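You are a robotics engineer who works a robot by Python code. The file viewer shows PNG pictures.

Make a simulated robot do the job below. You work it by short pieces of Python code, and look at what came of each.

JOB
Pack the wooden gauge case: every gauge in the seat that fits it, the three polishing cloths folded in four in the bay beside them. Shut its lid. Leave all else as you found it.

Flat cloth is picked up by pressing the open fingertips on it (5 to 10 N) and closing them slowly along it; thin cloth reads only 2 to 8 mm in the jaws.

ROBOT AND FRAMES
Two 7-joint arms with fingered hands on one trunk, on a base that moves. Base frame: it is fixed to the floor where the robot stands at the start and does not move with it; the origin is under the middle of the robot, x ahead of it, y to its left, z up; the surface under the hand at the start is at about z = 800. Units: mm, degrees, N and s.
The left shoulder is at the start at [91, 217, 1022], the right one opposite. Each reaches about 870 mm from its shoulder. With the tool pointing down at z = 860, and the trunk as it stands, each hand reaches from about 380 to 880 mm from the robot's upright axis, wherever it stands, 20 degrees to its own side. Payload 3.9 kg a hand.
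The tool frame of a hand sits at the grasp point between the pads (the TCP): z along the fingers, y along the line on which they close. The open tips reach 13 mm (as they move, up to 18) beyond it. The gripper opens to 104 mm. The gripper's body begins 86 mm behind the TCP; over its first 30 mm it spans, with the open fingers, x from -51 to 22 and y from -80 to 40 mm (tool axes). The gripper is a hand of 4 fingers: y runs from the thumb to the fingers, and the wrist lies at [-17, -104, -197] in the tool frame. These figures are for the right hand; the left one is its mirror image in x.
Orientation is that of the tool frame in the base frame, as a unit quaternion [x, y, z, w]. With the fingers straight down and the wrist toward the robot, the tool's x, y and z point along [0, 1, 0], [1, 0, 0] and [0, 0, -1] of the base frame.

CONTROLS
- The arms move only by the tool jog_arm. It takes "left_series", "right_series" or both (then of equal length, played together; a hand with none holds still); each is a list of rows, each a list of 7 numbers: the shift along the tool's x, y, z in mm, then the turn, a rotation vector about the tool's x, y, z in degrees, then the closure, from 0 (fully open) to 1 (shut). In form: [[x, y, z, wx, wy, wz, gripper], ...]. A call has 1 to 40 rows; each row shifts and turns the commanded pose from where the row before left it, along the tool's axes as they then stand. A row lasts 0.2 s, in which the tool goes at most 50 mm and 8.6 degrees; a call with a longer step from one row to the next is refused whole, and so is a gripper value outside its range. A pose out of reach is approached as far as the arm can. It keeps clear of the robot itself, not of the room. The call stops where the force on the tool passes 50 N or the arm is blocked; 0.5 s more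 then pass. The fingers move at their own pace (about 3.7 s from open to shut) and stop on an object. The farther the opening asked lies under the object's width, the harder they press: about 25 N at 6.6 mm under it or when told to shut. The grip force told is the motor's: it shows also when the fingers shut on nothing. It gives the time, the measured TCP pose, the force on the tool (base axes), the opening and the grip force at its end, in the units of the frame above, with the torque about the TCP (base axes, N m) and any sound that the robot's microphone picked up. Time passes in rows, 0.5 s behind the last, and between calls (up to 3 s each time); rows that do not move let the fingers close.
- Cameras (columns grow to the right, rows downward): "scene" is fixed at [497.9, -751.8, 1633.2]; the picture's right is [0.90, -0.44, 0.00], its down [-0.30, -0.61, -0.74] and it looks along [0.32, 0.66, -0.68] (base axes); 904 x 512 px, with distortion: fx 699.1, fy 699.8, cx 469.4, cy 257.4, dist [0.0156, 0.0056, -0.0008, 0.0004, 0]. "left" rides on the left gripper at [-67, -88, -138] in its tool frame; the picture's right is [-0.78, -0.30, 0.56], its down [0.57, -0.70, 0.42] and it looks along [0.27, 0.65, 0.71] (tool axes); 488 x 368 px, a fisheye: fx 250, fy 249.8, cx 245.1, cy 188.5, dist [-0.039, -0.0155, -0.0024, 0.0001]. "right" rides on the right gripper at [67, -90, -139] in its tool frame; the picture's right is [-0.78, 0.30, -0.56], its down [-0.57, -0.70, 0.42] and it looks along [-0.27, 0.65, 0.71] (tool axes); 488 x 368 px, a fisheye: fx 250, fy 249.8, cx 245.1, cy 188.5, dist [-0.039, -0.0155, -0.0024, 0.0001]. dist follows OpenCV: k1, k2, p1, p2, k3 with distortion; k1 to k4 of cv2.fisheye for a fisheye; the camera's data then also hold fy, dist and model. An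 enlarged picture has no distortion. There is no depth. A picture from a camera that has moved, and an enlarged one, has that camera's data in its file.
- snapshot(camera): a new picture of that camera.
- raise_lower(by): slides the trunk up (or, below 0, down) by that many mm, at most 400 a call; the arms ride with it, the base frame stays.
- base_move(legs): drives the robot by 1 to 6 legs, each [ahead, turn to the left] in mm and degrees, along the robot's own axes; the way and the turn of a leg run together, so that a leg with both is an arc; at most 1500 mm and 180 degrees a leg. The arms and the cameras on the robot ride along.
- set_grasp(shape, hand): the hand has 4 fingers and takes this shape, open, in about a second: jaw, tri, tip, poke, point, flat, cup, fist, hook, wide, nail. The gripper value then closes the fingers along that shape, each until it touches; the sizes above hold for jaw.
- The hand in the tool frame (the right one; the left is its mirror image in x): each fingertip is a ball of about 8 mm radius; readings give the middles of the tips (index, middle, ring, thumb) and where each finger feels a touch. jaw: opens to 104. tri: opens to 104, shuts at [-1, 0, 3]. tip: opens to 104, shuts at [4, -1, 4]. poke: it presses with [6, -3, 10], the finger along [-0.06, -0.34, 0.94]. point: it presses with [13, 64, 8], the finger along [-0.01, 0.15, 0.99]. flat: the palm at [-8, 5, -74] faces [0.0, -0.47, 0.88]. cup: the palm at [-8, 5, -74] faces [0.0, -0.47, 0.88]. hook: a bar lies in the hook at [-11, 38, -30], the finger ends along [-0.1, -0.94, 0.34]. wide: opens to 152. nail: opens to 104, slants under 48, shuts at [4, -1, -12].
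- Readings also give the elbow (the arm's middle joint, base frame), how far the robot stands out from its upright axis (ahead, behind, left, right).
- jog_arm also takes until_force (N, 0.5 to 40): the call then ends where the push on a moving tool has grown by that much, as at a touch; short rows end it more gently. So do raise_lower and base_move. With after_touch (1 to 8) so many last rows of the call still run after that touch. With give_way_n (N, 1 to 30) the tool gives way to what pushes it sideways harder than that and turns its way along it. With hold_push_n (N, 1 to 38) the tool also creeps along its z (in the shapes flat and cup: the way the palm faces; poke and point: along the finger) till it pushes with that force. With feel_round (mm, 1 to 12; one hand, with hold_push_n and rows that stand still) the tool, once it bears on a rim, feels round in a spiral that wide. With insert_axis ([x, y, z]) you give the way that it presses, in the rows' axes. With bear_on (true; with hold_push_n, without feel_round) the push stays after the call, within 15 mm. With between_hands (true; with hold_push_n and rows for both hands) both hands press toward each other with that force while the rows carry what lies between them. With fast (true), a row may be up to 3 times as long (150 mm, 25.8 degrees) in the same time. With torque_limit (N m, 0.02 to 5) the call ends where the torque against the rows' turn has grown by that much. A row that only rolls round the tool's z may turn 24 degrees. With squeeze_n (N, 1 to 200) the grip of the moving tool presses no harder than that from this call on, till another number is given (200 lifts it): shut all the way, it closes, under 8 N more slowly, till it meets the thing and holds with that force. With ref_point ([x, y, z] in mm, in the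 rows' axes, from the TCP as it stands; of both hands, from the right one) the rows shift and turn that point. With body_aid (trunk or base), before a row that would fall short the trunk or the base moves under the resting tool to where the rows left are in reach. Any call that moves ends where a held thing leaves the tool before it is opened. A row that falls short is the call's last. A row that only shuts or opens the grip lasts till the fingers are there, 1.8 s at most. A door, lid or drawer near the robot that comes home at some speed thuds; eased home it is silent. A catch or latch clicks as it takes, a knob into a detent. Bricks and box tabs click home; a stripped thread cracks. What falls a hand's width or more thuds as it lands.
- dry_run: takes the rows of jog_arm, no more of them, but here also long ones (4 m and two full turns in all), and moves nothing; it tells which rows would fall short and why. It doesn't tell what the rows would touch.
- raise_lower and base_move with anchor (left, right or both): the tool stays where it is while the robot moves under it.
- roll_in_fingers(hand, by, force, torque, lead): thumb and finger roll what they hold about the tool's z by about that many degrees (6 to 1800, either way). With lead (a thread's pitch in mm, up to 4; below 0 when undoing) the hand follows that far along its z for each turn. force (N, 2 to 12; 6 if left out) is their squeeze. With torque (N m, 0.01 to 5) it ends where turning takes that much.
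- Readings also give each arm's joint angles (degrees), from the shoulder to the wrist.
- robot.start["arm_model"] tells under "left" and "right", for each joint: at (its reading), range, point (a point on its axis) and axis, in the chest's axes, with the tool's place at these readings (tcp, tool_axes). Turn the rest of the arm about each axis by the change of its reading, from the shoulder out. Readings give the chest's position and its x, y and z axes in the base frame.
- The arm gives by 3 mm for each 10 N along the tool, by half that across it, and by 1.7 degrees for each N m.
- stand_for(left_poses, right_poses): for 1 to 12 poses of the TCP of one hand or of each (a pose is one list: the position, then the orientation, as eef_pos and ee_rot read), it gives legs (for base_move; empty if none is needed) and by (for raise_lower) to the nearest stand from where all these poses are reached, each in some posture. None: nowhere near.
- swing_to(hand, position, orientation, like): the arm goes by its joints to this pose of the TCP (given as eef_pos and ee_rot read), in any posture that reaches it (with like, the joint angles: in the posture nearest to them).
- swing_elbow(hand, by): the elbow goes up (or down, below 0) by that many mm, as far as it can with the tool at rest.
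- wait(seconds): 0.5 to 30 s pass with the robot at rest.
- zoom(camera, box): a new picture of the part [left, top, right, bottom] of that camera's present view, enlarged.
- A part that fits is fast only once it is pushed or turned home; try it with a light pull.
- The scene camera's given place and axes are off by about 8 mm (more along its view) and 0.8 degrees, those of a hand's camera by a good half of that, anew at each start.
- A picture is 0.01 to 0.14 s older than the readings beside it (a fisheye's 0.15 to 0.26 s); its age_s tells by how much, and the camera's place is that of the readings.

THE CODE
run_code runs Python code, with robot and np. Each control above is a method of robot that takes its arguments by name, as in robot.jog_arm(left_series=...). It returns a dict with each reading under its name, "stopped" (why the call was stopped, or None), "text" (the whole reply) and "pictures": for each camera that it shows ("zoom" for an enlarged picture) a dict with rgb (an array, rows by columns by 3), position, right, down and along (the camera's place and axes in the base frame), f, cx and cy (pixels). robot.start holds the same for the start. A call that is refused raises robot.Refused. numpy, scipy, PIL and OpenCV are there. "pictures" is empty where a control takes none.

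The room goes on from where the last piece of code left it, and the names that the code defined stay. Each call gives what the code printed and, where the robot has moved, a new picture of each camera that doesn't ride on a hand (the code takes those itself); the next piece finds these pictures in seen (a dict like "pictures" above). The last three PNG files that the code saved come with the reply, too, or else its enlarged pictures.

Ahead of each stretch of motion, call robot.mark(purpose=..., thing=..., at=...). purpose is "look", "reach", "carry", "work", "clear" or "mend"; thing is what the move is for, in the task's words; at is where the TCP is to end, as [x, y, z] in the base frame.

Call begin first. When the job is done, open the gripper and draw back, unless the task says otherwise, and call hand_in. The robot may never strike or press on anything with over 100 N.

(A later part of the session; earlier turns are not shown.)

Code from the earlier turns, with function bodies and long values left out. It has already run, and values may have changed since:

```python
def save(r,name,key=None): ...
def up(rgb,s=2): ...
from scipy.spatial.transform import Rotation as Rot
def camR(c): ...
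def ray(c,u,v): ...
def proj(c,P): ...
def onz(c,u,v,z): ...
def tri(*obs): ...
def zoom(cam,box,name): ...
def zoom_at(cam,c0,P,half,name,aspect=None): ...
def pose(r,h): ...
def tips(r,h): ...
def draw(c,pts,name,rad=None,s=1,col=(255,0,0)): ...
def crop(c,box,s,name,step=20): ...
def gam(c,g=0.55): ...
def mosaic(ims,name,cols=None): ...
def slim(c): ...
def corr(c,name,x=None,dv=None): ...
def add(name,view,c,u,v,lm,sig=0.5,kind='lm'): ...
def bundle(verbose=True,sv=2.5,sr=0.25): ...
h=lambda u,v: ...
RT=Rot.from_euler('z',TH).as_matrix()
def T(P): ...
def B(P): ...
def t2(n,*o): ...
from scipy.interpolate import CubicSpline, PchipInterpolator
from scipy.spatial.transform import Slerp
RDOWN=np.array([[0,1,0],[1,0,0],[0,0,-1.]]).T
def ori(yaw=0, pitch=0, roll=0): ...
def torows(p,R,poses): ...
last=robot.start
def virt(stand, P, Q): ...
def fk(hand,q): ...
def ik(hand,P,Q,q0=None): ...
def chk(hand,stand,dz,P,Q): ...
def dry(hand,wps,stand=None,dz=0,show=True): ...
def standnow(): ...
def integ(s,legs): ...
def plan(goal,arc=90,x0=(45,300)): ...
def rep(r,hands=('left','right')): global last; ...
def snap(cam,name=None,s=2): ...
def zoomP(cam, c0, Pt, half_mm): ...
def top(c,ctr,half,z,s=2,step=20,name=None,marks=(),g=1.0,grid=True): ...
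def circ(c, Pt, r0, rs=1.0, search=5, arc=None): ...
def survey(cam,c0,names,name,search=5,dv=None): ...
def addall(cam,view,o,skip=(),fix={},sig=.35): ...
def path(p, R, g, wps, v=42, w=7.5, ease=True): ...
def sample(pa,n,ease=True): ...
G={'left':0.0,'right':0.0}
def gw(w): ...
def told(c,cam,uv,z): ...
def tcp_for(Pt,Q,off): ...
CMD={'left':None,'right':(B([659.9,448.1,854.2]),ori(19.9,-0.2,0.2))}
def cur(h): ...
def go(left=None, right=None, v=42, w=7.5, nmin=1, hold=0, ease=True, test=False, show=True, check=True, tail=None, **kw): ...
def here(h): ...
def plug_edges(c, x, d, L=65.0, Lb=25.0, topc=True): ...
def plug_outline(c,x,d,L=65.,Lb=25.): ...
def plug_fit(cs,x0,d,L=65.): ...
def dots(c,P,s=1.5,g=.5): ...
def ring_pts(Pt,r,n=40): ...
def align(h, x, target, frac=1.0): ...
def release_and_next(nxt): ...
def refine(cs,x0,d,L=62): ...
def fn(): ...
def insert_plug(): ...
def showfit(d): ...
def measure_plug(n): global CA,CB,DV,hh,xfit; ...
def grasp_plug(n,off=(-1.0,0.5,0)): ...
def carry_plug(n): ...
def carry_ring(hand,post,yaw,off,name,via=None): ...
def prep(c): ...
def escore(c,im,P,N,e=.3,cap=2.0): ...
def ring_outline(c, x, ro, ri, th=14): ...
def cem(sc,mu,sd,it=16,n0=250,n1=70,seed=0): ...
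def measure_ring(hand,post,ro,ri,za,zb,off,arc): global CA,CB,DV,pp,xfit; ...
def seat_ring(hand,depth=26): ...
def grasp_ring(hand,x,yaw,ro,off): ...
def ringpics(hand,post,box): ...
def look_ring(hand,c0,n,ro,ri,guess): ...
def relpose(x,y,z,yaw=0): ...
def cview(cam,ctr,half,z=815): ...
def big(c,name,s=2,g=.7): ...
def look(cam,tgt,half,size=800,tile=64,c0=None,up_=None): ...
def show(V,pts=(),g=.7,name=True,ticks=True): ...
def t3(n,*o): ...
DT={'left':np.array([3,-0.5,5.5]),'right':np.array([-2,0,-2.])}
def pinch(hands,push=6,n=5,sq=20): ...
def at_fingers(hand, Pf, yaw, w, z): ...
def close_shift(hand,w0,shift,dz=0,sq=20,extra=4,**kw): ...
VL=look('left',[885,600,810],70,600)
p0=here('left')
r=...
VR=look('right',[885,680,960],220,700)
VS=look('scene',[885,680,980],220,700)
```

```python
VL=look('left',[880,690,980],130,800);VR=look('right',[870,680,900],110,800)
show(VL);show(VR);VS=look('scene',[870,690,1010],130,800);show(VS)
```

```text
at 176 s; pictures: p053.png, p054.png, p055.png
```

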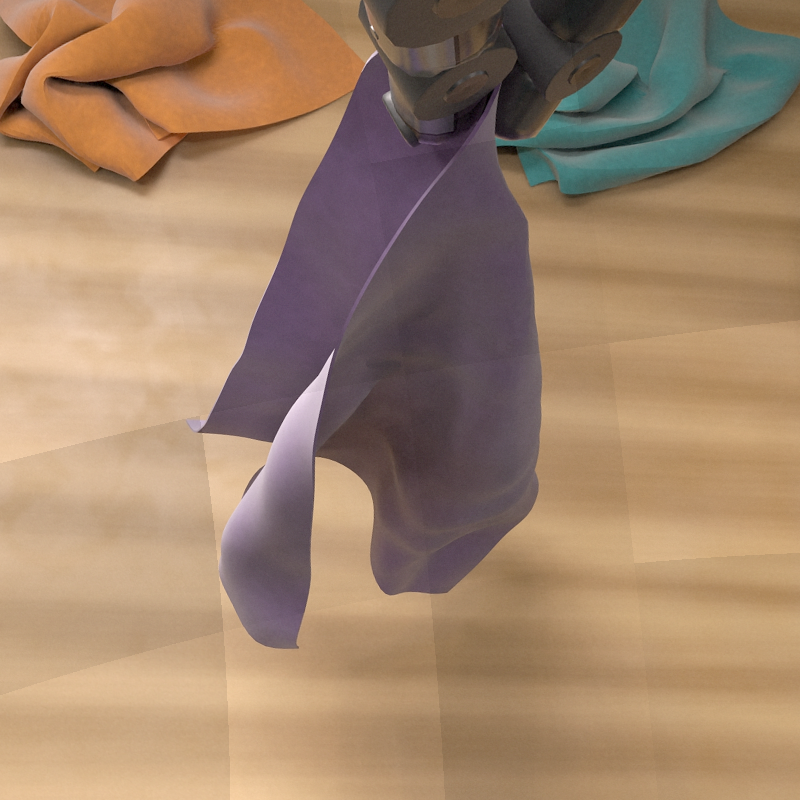

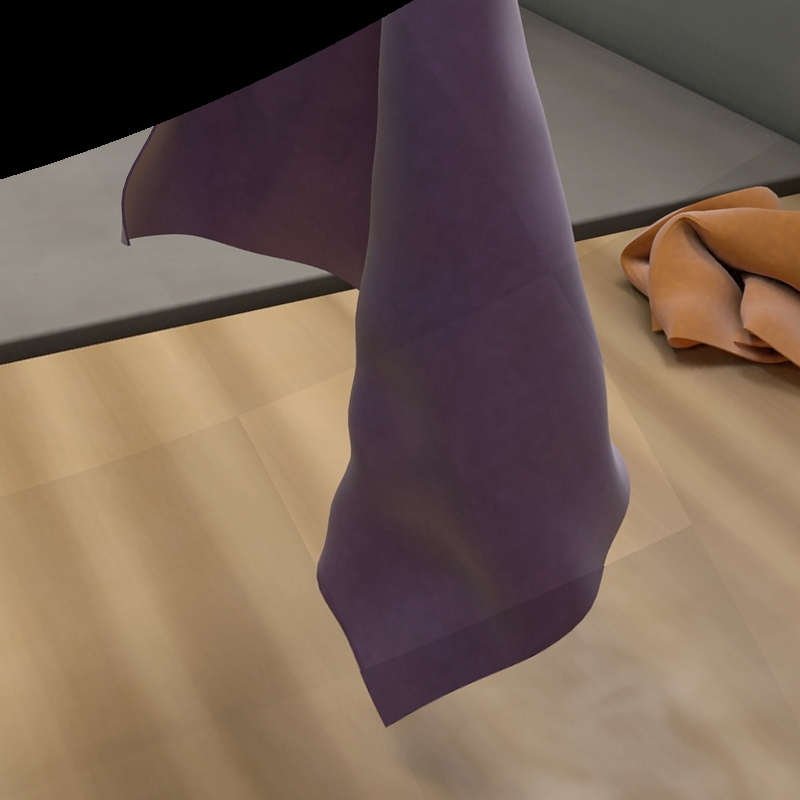

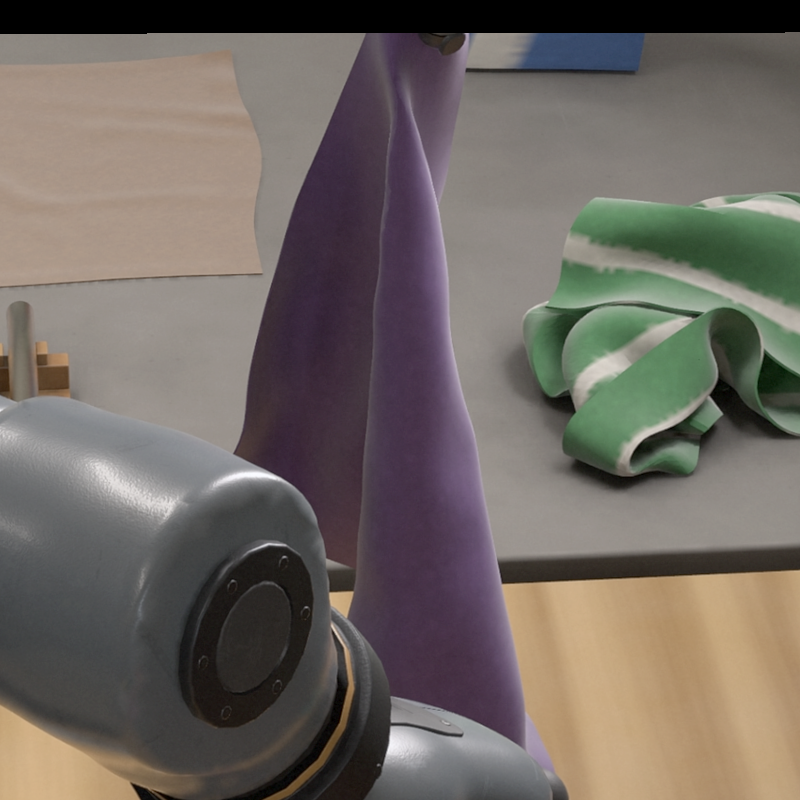

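```python
D=t3('D',(VL,299,647),(VR,126,245))
C=t3('C?',(VL,447,592),(VR,386,726))
def epi(V1,pts1,V2,poly2):
    # for points in view 1, the best match on a polyline in view 2
    poly2=np.array(poly2,float);s=np.r_[0,np.cumsum(np.linalg.norm(np.diff(poly2,axis=0),axis=1))];q=np.arange(0,s[-1],1.)
    Q=np.c_[np.interp(q,s,poly2[:,0]),np.interp(q,s,poly2[:,1])];out=[]
    for p in pts1:
        c=[tri((V1,*p),(V2,*k)) for k in Q];i=int(np.argmin([e.sum() for P,e in c]));out.append(T(c[i][0]));print(p,T(c[i][0]),c[i][1],Q[i])
    return out
print('edge D-A');epi(VR,[(122,200),(135,160),(155,125)],VL,[(299,647),(297,620),(310,590),(314,460),(335,350),(400,230),(495,95)])
print('edge D-C');epi(VR,[(180,234),(240,252),(300,266),(355,288)],VL,[(299,647),(262,641),(220,570),(225,530),(262,468)])
print(T(last['left_eef_pos'])-DT['left'],np.linalg.norm(T(last['left_eef_pos'])-DT['left']-D))
print(T(onz(VL,188,422,945)))
```

```text
D [806.9 718.4 943.1] [1.8 1.8]
C? [847.4 646.4 816. ] [1.6 1.6]
edge D-A
(122, 200) [809.3 719.8 955.3] [0. 0.] [297.7 629. ]
(135, 160) [813.6 719.2 965.7] [0.1 0.1] [300.9 610.9]
(155, 125) [819.2 717.  975. ] [0. 0.] [310.1 587.8]
edge D-C
(180, 234) [831.8 746.2 930.3] [0. 0.] [221.  571.7]
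(240, 252) [849.5 745.7 921. ] [0. 0.] [226.4 527.7]
(300, 266) [865.5 738.3 916.2] [0. 0.] [249.5 489. ]
(355, 288) [878.7 733.6 907.2] [2.5 2.5] [261.7 468.4]
[ 881.7  699.5 1145.6] 216.68388431061888
[881.1 760.  945. ]
at 176 s; pictures: none, as the robot has not moved
```

```python
def frame(z,x):
    z=np.array(z,float);z/=np.linalg.norm(z);x=np.array(x,float);x-=z*(x@z);x/=np.linalg.norm(x)
    return RT@np.array([x,np.cross(z,x),z]).T
def ypr(Q): return Rot.from_matrix(RT.T@Q@RDOWN.T).as_euler('ZYX',degrees=True)*[1,-1,1]
Q=frame([0.66,0.62,-0.42],[0.3,0.1,0.93]);print(ypr(Q))
zt_=T(Q[:,2]);Pg=np.array([828,732,957.])+DT['right']
wp=[([760,560,985],Rot.from_matrix(ori(45)).__mul__(Rot.from_rotvec(.6*Rot.from_matrix(ori(45).T@Q).as_rotvec())).as_matrix(),None),(Pg-zt_*62,Q,gw(52))]
print(chk('right',standnow(),170,Pg,Q))
ok=go(right=wp+[(Pg,Q,None)],test=True)
if ok:
    robot.mark(purpose='reach',thing='second corner of the purple cloth',at=B(Pg).tolist())
    r=go(right=wp,v=36,hold=2);print(r['right_joint angles'],T(r['right_elbow']))
    VL=look('left',[825,720,955],70,600);VR=look('right',[825,720,955],70,600);VS=look('scene',[825,720,955],90,600)
    mosaic([show(V,[Pg-DT['right'],D],name=False) for V in (VL,VR,VS)],fn(),3)
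```

```text
[-50.1  -7.1  64.9]
(array([  2.3,  -0.2, -58.4, 111.8, -50.8, -72.1, 133.6]), np.float64(0.0011264198297203782), np.float64(22.813321346205697), array([  96.9, -196.4, -288.2]))
17 rows: ["right hand would fall short: row 6, 7, 8, 9, 10, 11, 12, 13, 14, 15 (row 6: the arm would meet the robot's body; short by 21.0 mm and 8.0 degrees; another posture of the arm reaches the last pose; with body_aid the robot looks for a place from which the rows are in reach)"]
at 176 s; pictures: scene
```

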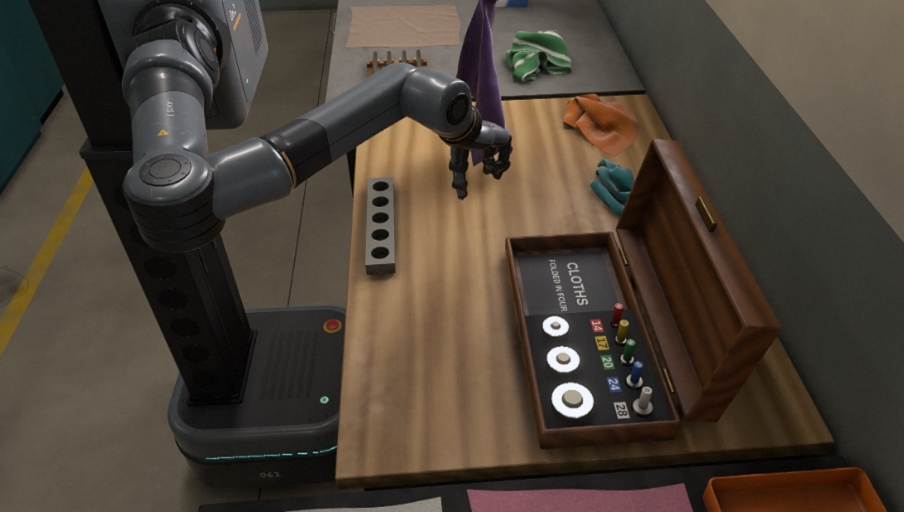

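```python
A0=T(last['left_eef_pos']);A1=np.array([960,730,1165.]);Rz=Rot.from_euler('z',40,degrees=True).as_matrix()
Pg=A1-DT['left']+Rz@(np.array([828,732,957.])-(A0-DT['left']))+DT['right'];print(Pg)
Q=frame(Rz@[0.64,0.60,-0.48],Rz@[0.3,0.1,0.93]);print(ypr(Q));zt_=T(Q[:,2])
print(chk('right',standnow(),170,Pg,Q))
wr=[(Pg-zt_*80,Q,gw(52))];wl=[(A1,ori(-10),None)]
ok=go(left=wl,right=wr,test=True);ok2=go(right=wr+[(Pg,Q,None)],test=True)
if ok and ok2:
    robot.mark(purpose='reach',thing='second corner of the purple cloth',at=B(Pg).tolist())
    r=go(left=wl,right=wr,v=25,w=6,hold=5);print(r['right_joint angles'],T(r['right_elbow']))
    VL=look('left',Pg,80,600);VR=look('right',Pg,80,600);VS=look('scene',Pg,110,600)
    mosaic([show(V,[Pg-DT['right']],name=False) for V in (VL,VR,VS)],fn(),3)
```

```text
[893.  720.9 971.4]
[-10.7  -6.9  61.1]
(array([ 20.1,  18.3, -39.4, 117. ,  15.4, -55.7,  92.5]), np.float64(0.00021747002403168372), np.float64(27.03687085260222), array([ 198.2, -288. , -254.7]))
12 rows: ['every row is in reach']
14 rows: ['every row is in reach']
t=179.8 stopped: None
  left T [ 959.3  729.7 1163.2] ypr [-9.9  0.3  0.2] F [ 0.6  0.1 -0.1] w 0.0 gf 20.2 {'left_mean force': [0.37, -0.03, -0.11]}
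  right T [ 884.   651.8 1009.1] ypr [-10.3  -6.5  61.1] F [-0.4  1.3 -0.1] w 53.3 gf 0.0 {'right_mean force': [0.17, 1.41, -0.01]}
[21.7, 35.7, -35.1, 126.6, 27.9, -54.2, 96.5] [528.2 269.5 959. ]
at 180 s; pictures: scene, p056.png
```

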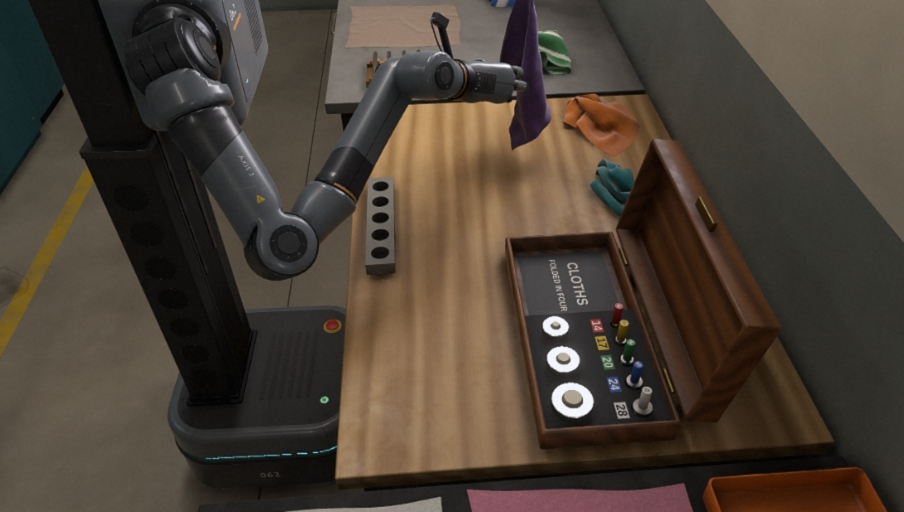

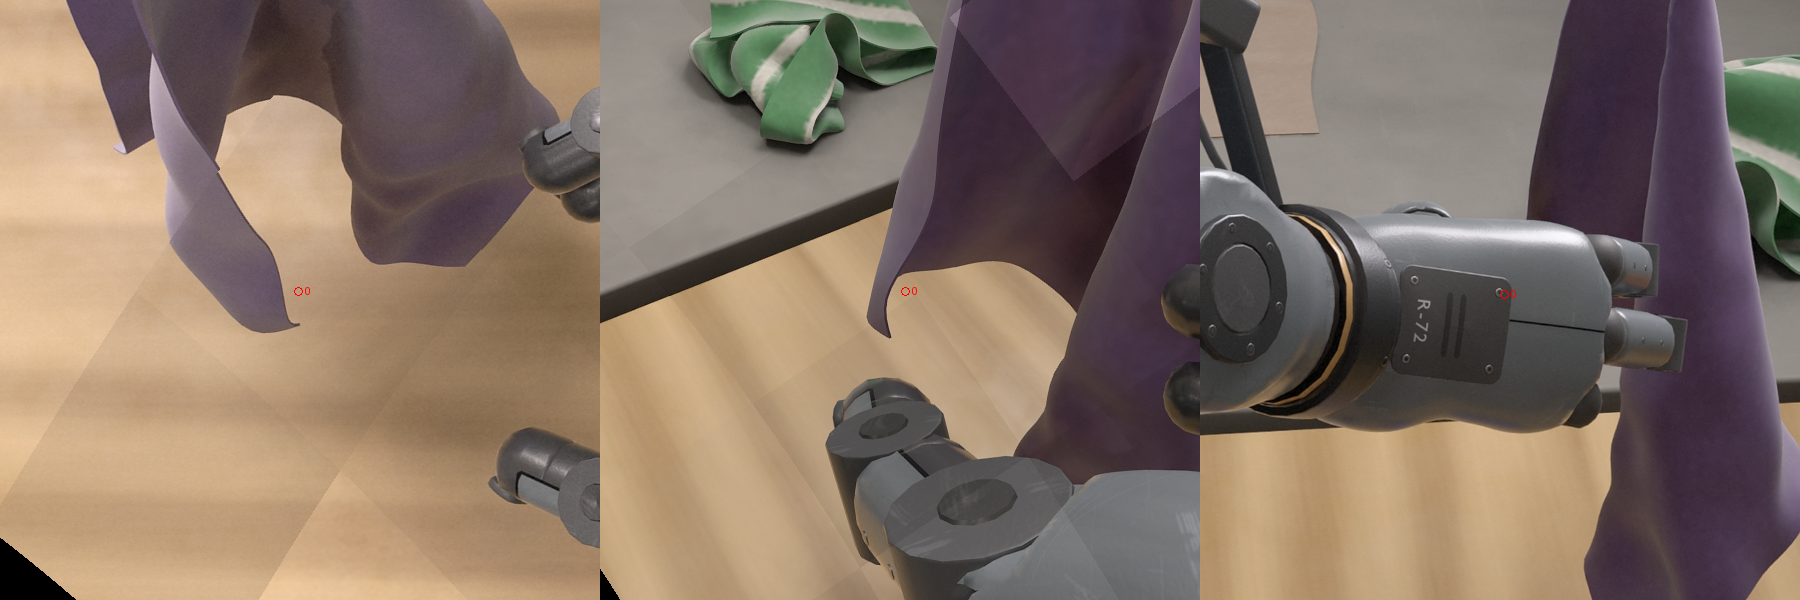

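```python
VL=look('left',Pg,80,600);VR=look('right',Pg,80,600)
mosaic([show(V,[Pg-DT['right']],name=False) for V in (VL,VR)],fn(),2)
print(t3('D before',(VL,299,325),(VR,290,337)))
```

```text
D before [889.1 722.1 957.3] [1.4 1.4]
[889.1 722.1 957.3]
at 180 s; pictures: p057.png
```

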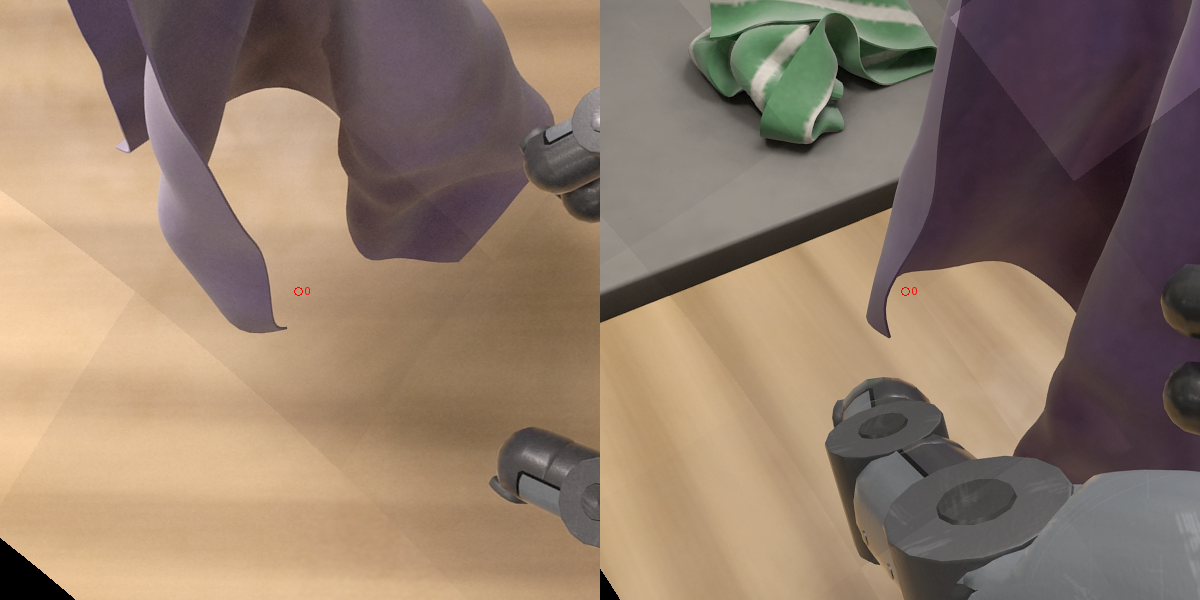

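```python
Pg=np.array([892,746,972.])
tp=[T(B(Pg)+Q@np.array(t)) for t in ([9,26,4],[-11,26,4],[0,-27,3],[0,0,4],[9,45,-35])]
VS=look('scene',Pg,110,600)
mosaic([show(V,tp,name=False) for V in (VL,VR,VS)],fn(),3)
```

```text
at 180 s; pictures: p058.png
```

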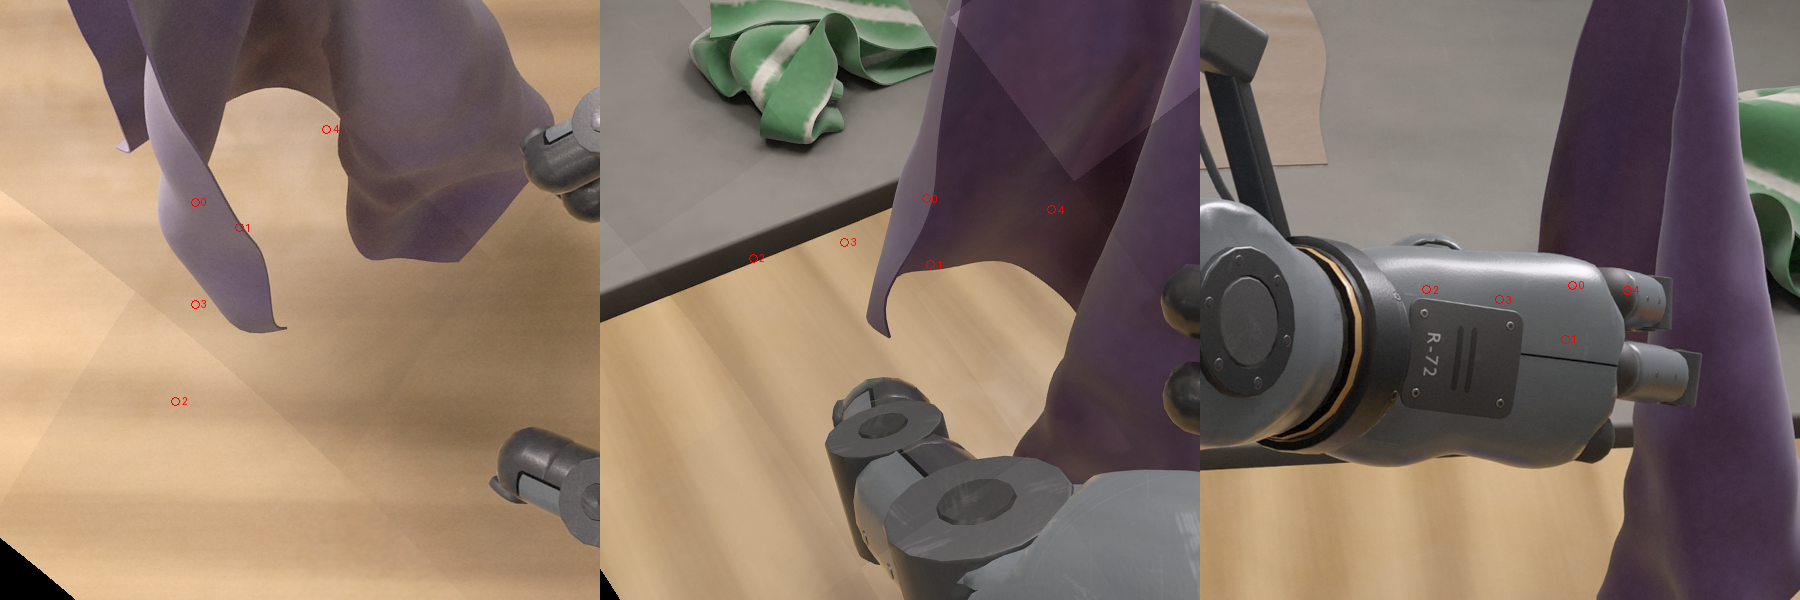

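```python
Pg=np.array([902,741,973.]);Pt=Pg+DT['right']
r=go(right=[(Pt-zt_*35,None,gw(42)),(Pt,None,gw(40))],v=18,hold=1)
VL=look('left',Pg,70,600);VR=look('right',Pg,60,600)
tp=list(T(tips(last,'right'))[[0,1,3]]-DT['right'])+[T(last['right_eef_pos'])-DT['right']+zt_*4]
mosaic([show(V,tp,name=False) for V in (VL,VR)],fn(),2)
```

```text
t=181.8 stopped: None
  right T [899.3 742.2 970.1] ypr [-10.6  -6.6  61. ] F [-0.4  1.5 -0.2] w 40.0 gf 0.1 {}
at 183 s; pictures: scene, p059.png
```

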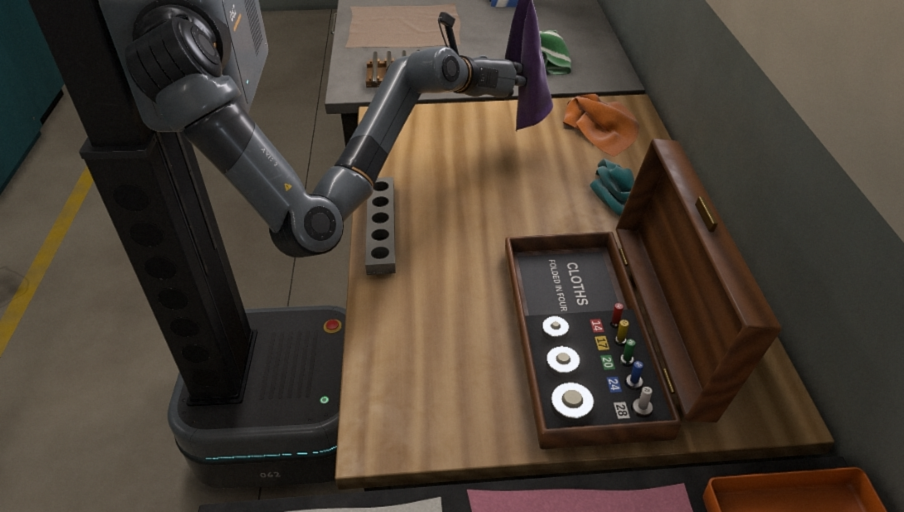

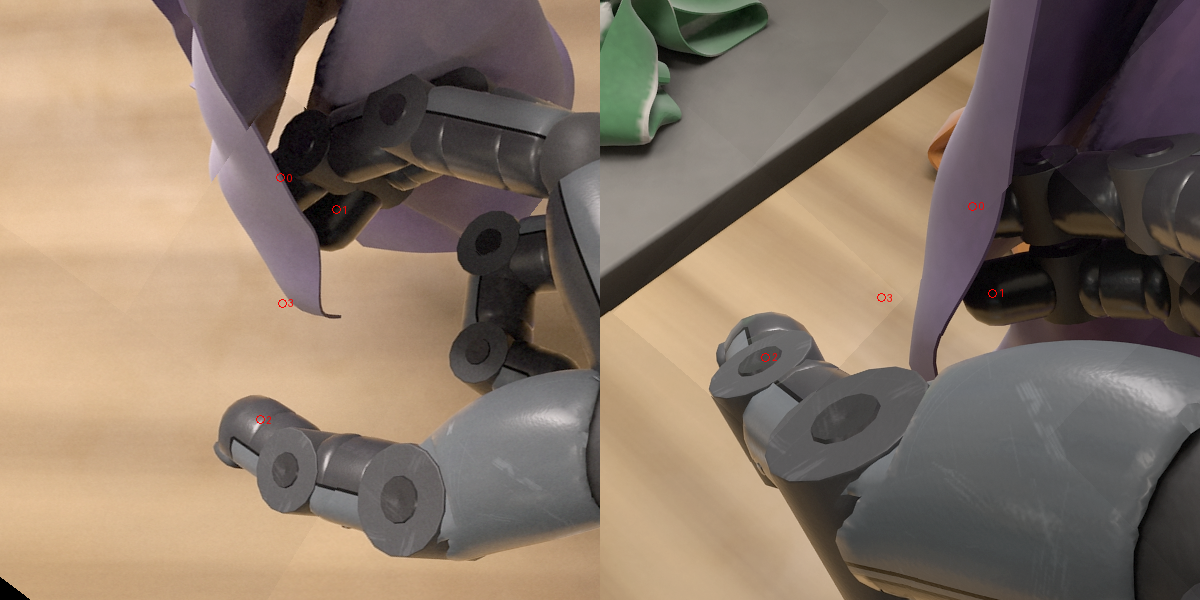

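```python
r=close_shift('right',40,3,dz=5,extra=3);print(r['right_fingertips'])
VL=look('left',Pg,70,600);VR=look('right',Pg,60,600)
mosaic([show(V,name=False) for V in (VL,VR)],fn(),2)
print(np.linalg.norm(T(last['right_eef_pos'])-DT['right']-T(last['left_eef_pos'])+DT['left']))
```

```text
t=186.8 stopped: None
  right T [903.  744.9 967.6] ypr [-10.6  -6.6  61. ] F [-0.3  1.3  0.4] w 4.8 gf 20.1 {'right_mean force': [0.18, 1.37, 0.37]}
[[7.9, 9.1, 2.6], [-10.7, 8.2, 3.6], [-30.0, -5.3, -64.2], [0.8, -4.4, 0.7]]
197.8883764618244
at 187 s; pictures: scene, p060.png
```

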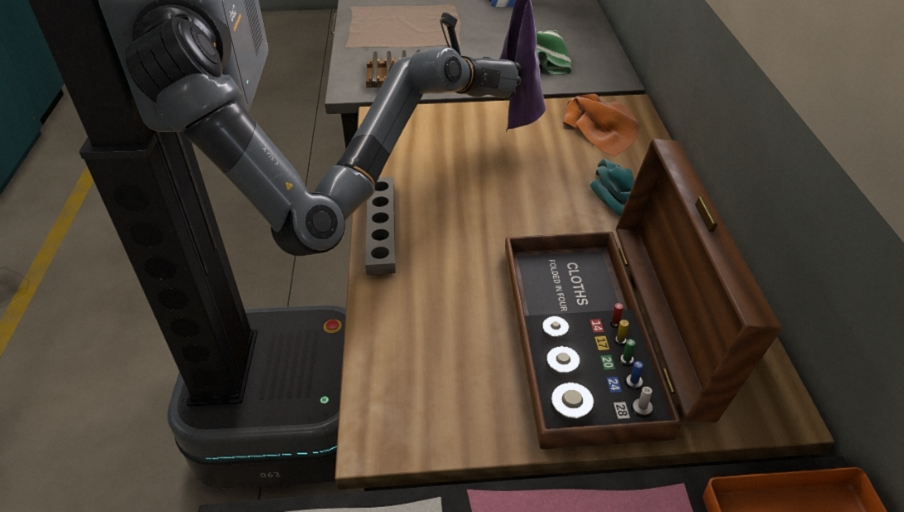

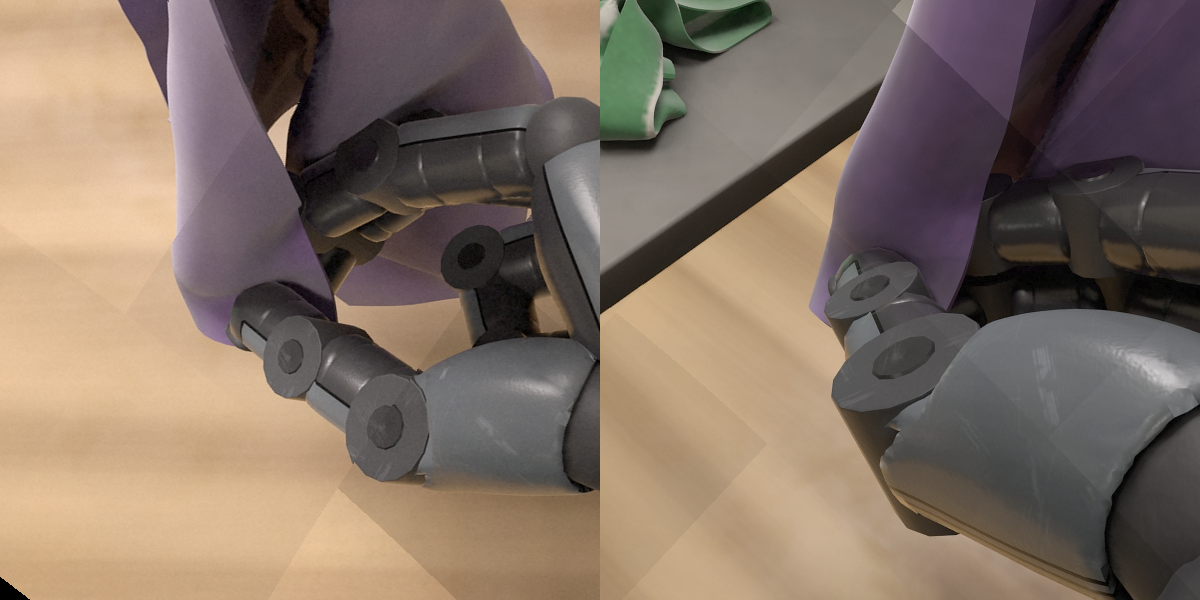

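```python
def true(h): return T(last[h+'_eef_pos'])-DT[h]
def slerpR(Q0,Q1,t): return Slerp([0,1],Rot.from_matrix(np.array([Q0,Q1])))(t).as_matrix()
def level(mid1,d1,QL,QR,n=5,dmid=None):
    l,r_=true('left'),true('right');m0=(l+r_)/2;d0=r_-l;L0_=np.linalg.norm(d0);L1_=np.linalg.norm(d1)
    QL0,QR0=cur('left')[1],cur('right')[1];wl=[];wr=[]
    for k in range(1,n+1):
        t=k/n;d=(1-t)*d0/L0_+t*np.array(d1)/L1_;d*=((1-t)*L0_+t*L1_-12*np.sin(np.pi*t))/np.linalg.norm(d);m=(1-t)*m0+t*np.array(mid1)
        wl.append((m-d/2+DT['left'],slerpR(QL0,QL,t),None));wr.append((m+d/2+DT['right'],slerpR(QR0,QR,t),None))
    return wl,wr
def go2(wl,wr,n,**kw):
    # both hands through paired waypoints, with one common clock
    ser={};ends={}
    for h,W in (('left',wl),('right',wr)):
        p,R=cur(h);Ps=[T(p)]+[np.array(w[0],float) for w in W];Qs=[R]
        for w in W: Qs.append(Qs[-1] if w[1] is None else w[1])
        gs=[G[h]]
        for w in W: gs.append(gs[-1] if w[2] is None else w[2])
        ser[h]=(p,R,Ps,Qs,gs)
    d=np.max([[max(np.linalg.norm(s[2][i+1]-s[2][i]),Rot.from_matrix(s[3][i].T@s[3][i+1]).magnitude()*200,.5) for i in range(len(wl))] for s in ser.values()],0)
    t=np.r_[0,np.cumsum(d)];args={};hold=kw.pop('hold',0);test=kw.pop('test',False)
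    for h,(p,R,Ps,Qs,gs) in ser.items():
        pa=(t,PchipInterpolator(t,np.array(Ps)),Slerp(t,Rot.from_matrix(np.array(Qs))),gs)
        rows=torows(p,R,sample(pa,n));args[h+'_series']=rows+[[0.]*6+[rows[-1][6]]]*hold;ends[h]=(B(Ps[-1]),Qs[-1])
    tx=robot.dry_run(**args)['text']
    if 'fall short' in tx or test:
        print([l for l in tx.split('\n') if 'fingertips' not in l])
        if test: return 'fall short' not in tx
        raise RuntimeError('out of reach')
    r=robot.jog_arm(**args,**kw)
    for h in ser: G[h]=args[h+'_series'][-1][6];CMD[h]=None if r['stopped'] else ends[h]
    return rep(r)
wl,wr=level([850,690,1075],[0,-196,0],ori(-15),ori(15,0,5))
robot.mark(purpose='work',thing='purple cloth (spread it)',at=B(wr[-1][0]).tolist())
r=go2(wl,wr,16,hold=3)
VS=look('scene',[850,690,960],190,700);up(snap('left')['rgb']).save(fn());up(snap('right')['rgb']).save(fn());show(VS)
```

```text
t=191.2 stopped: None
  left T [ 852.   786.7 1076.5] ypr [-14.9   0.    0.3] F [0.1 0.3 0. ] w 0.0 gf 20.0 {'left_mean force': [0.37, 0.05, -0.01]}
  right T [ 848.1  592.4 1073.4] ypr [15.1 -0.4  5.1] F [-0.5  0.4  0.2] w 3.0 gf 20.4 {'right_mean force': [-0.22, 0.28, 0.1]}
at 192 s; pictures: scene, p061.png, p062.png, p063.png
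```

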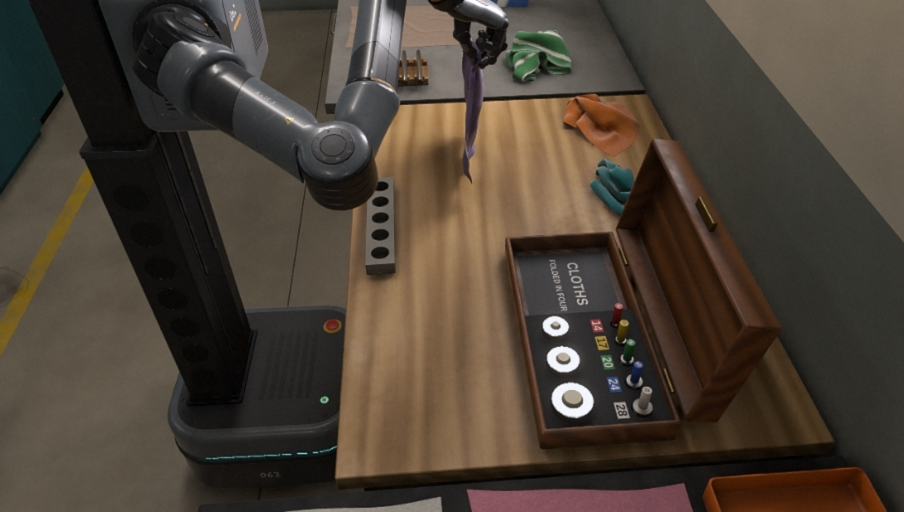

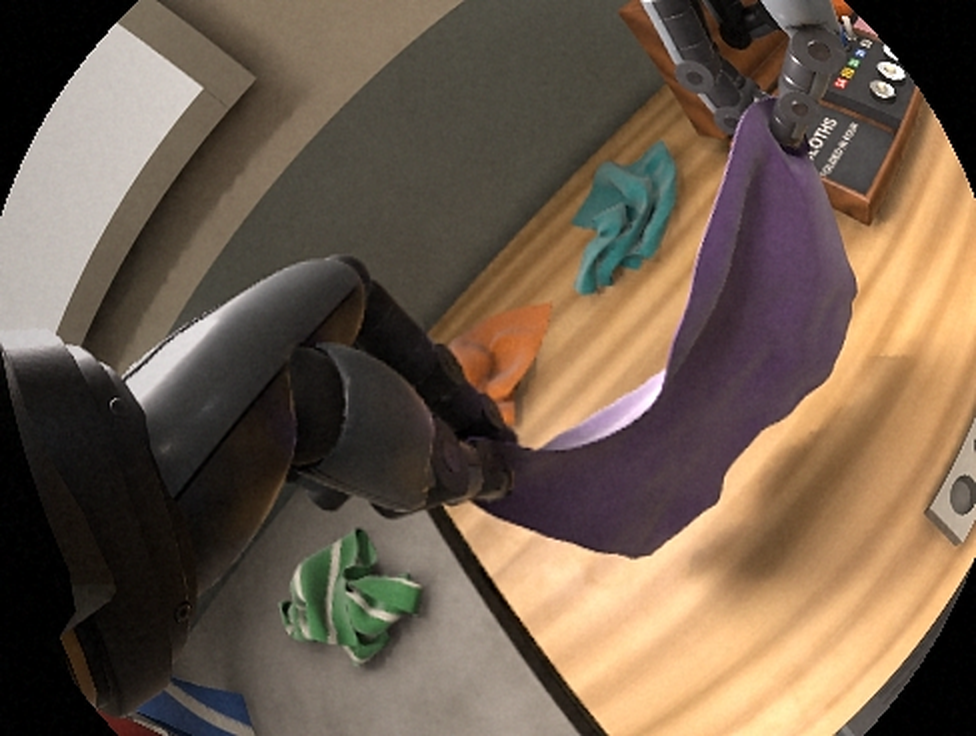

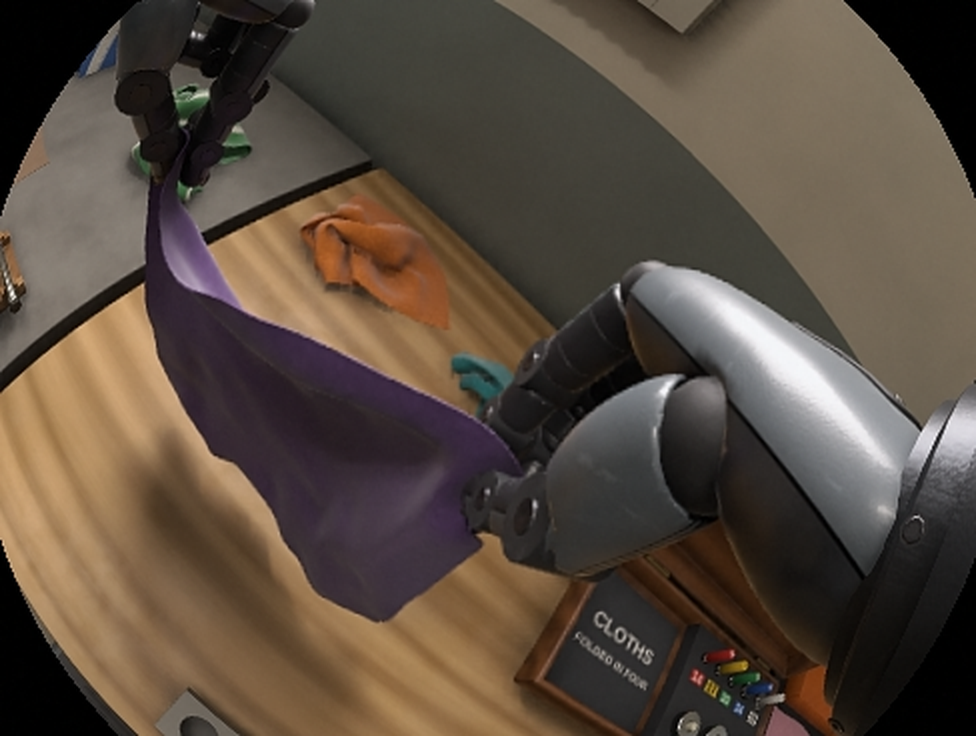

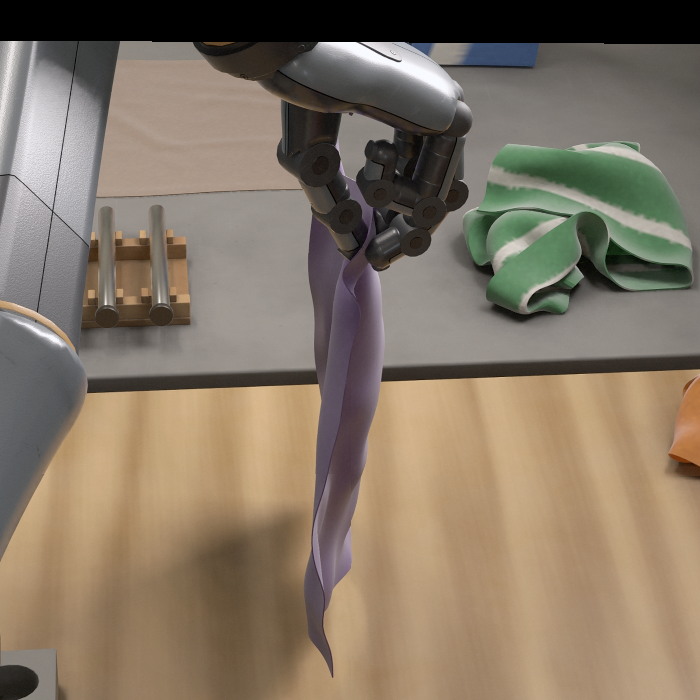

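```python
VL=look('left',[850,690,960],200,800,tile=90);VR=look('right',[850,690,960],200,800,tile=90)
mosaic([show(V,[true('left'),true('right')],name=False) for V in (VL,VR)],fn(),2)
```

```text
at 193 s; pictures: p064.png
```

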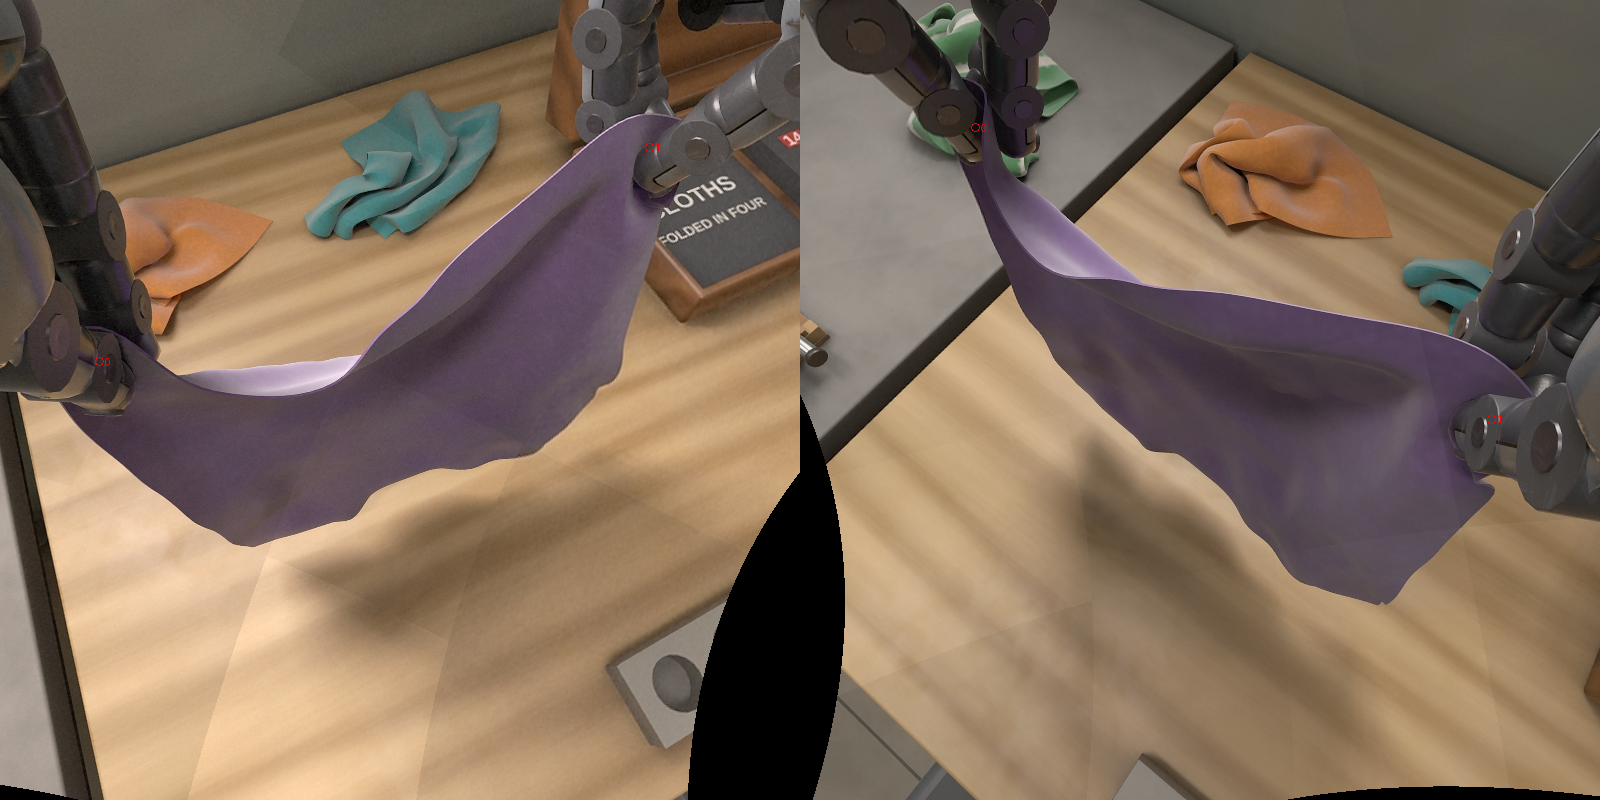

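```python
print(t3('BR',(VS,333,677),(VR,585,603)))
def pair(u,z,vm,sep,QL=None,QR=None,g=None,du=0):
    return (np.array([u+du/2,vm+sep/2,z])+DT['left'],QL,g),(np.array([u-du/2,vm-sep/2,z])+DT['right'],QR,g)
W=[pair(852,1040,690,201),pair(880,1018,690,203),pair(925,990,690,203),pair(1000,915,690,203)]
robot.mark(purpose='work',thing='purple cloth (first fold)',at=B(W[-1][1][0]).tolist())
r=go2([w[0] for w in W],[w[1] for w in W],16,hold=2)
def tops(ctr,half,z=801,cams=('left','right','scene'),s=2,marks=(),tile=90,step=20):
    out=[];global VV;VV={}
    hm=half if np.isscalar(half) else max(half)
    for c in cams:
        V=look(c,[ctr[0],ctr[1],z],hm*1.3,900,tile=tile);VV[c]=V
        out.append(top(V,ctr,half,z,s,step,g=.7,marks=marks))
    mosaic(out,fn(),len(out))
tops((930,690),(130,170),s=1.8)
```

```text
BR [836.2 545.6 850.6] [7.8 7.8]
[836.2 545.6 850.6]
t=196.5 stopped: None
  left T [1002.4  791.9  916.6] ypr [-14.9   0.    0.5] F [0.3 0.2 0.2] w 0.0 gf 20.2 {'left_mean force': [0.51, 0.07, 0.05]}
  right T [997.8 589.4 911.9] ypr [15.1 -0.3  4.9] F [-0.   0.1  0.2] w 3.0 gf 19.9 {'right_mean force': [0.1, 0.15, 0.17]}
at 197 s; pictures: scene, p065.png
```

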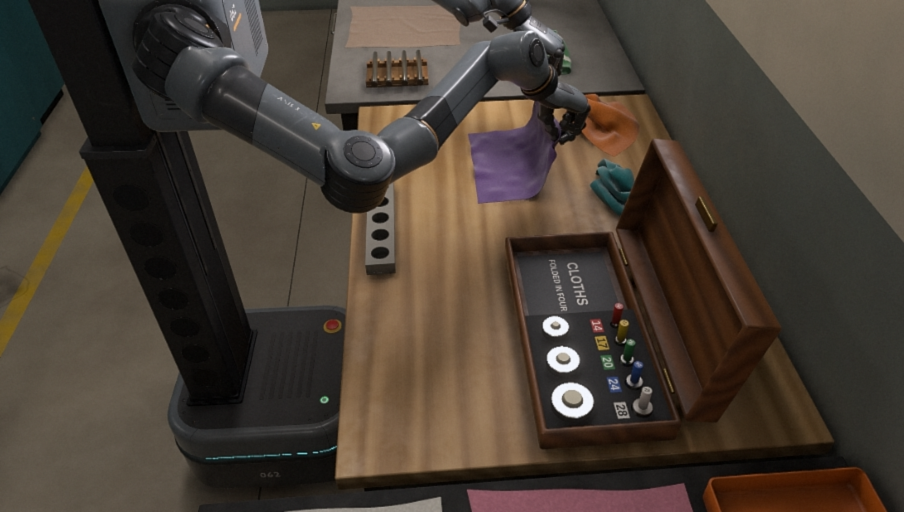

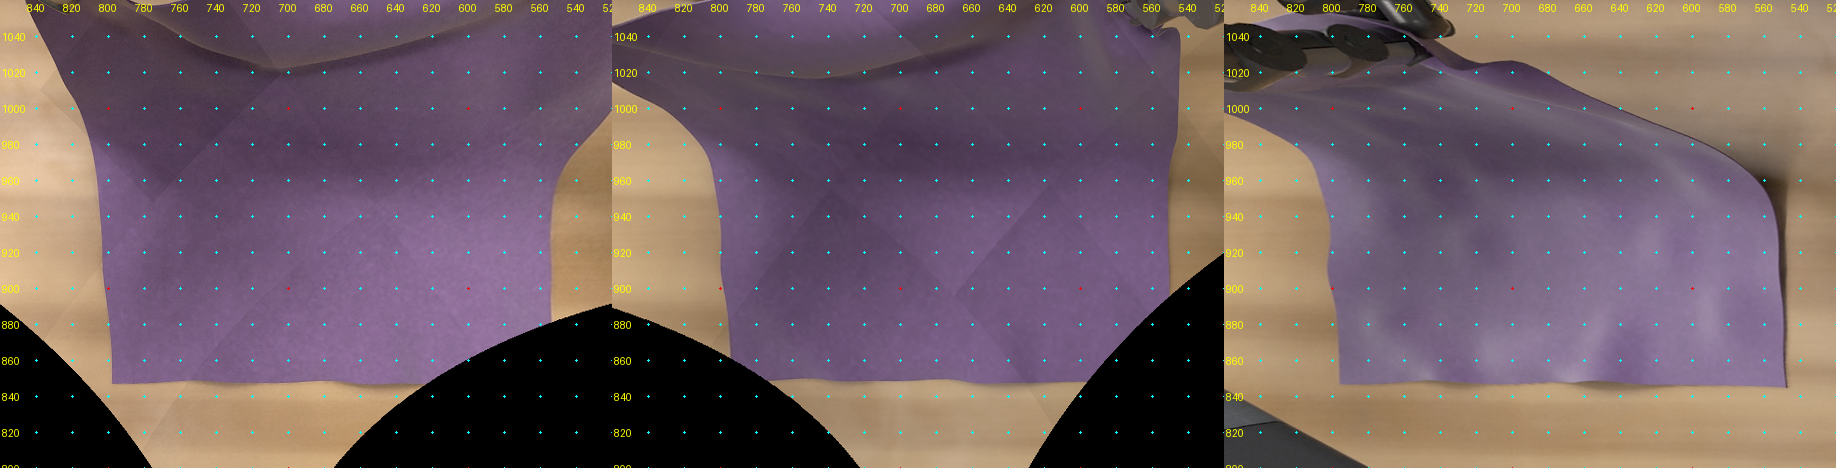

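```python
QL,QR=ori(-12,20),ori(12,20,3)
W=[pair(965,906,689,203),pair(920,882,688,203),pair(888,848,687.5,203),pair(872,820,687.5,203,QL,QR)]
for k,t in enumerate((.2,.5,.8)):
    W[k]=((W[k][0][0],slerpR(cur('left')[1],QL,t),None),(W[k][1][0],slerpR(cur('right')[1],QR,t),None))
robot.mark(purpose='work',thing='purple cloth (first fold)',at=B(W[-1][1][0]).tolist())
r=go2([w[0] for w in W],[w[1] for w in W],14,hold=1)
tops((910,675),(110,160),z=804,s=1.9)
mosaic([show(VV[c],name=False).resize((700,700)) for c in ('left','right','scene')],fn(),3)
```

```text
t=200.1 stopped: None
  left T [874.5 789.1 821.9] ypr [-11.8  20.    0.3] F [ 0.3  0.6 -0.5] w 0.0 gf 19.7 {}
  right T [868.5 586.9 818. ] ypr [11.8 19.5  3.3] F [-0.4  0.3  0.6] w 3.0 gf 20.2 {}
at 200 s; pictures: scene, p066.png
```

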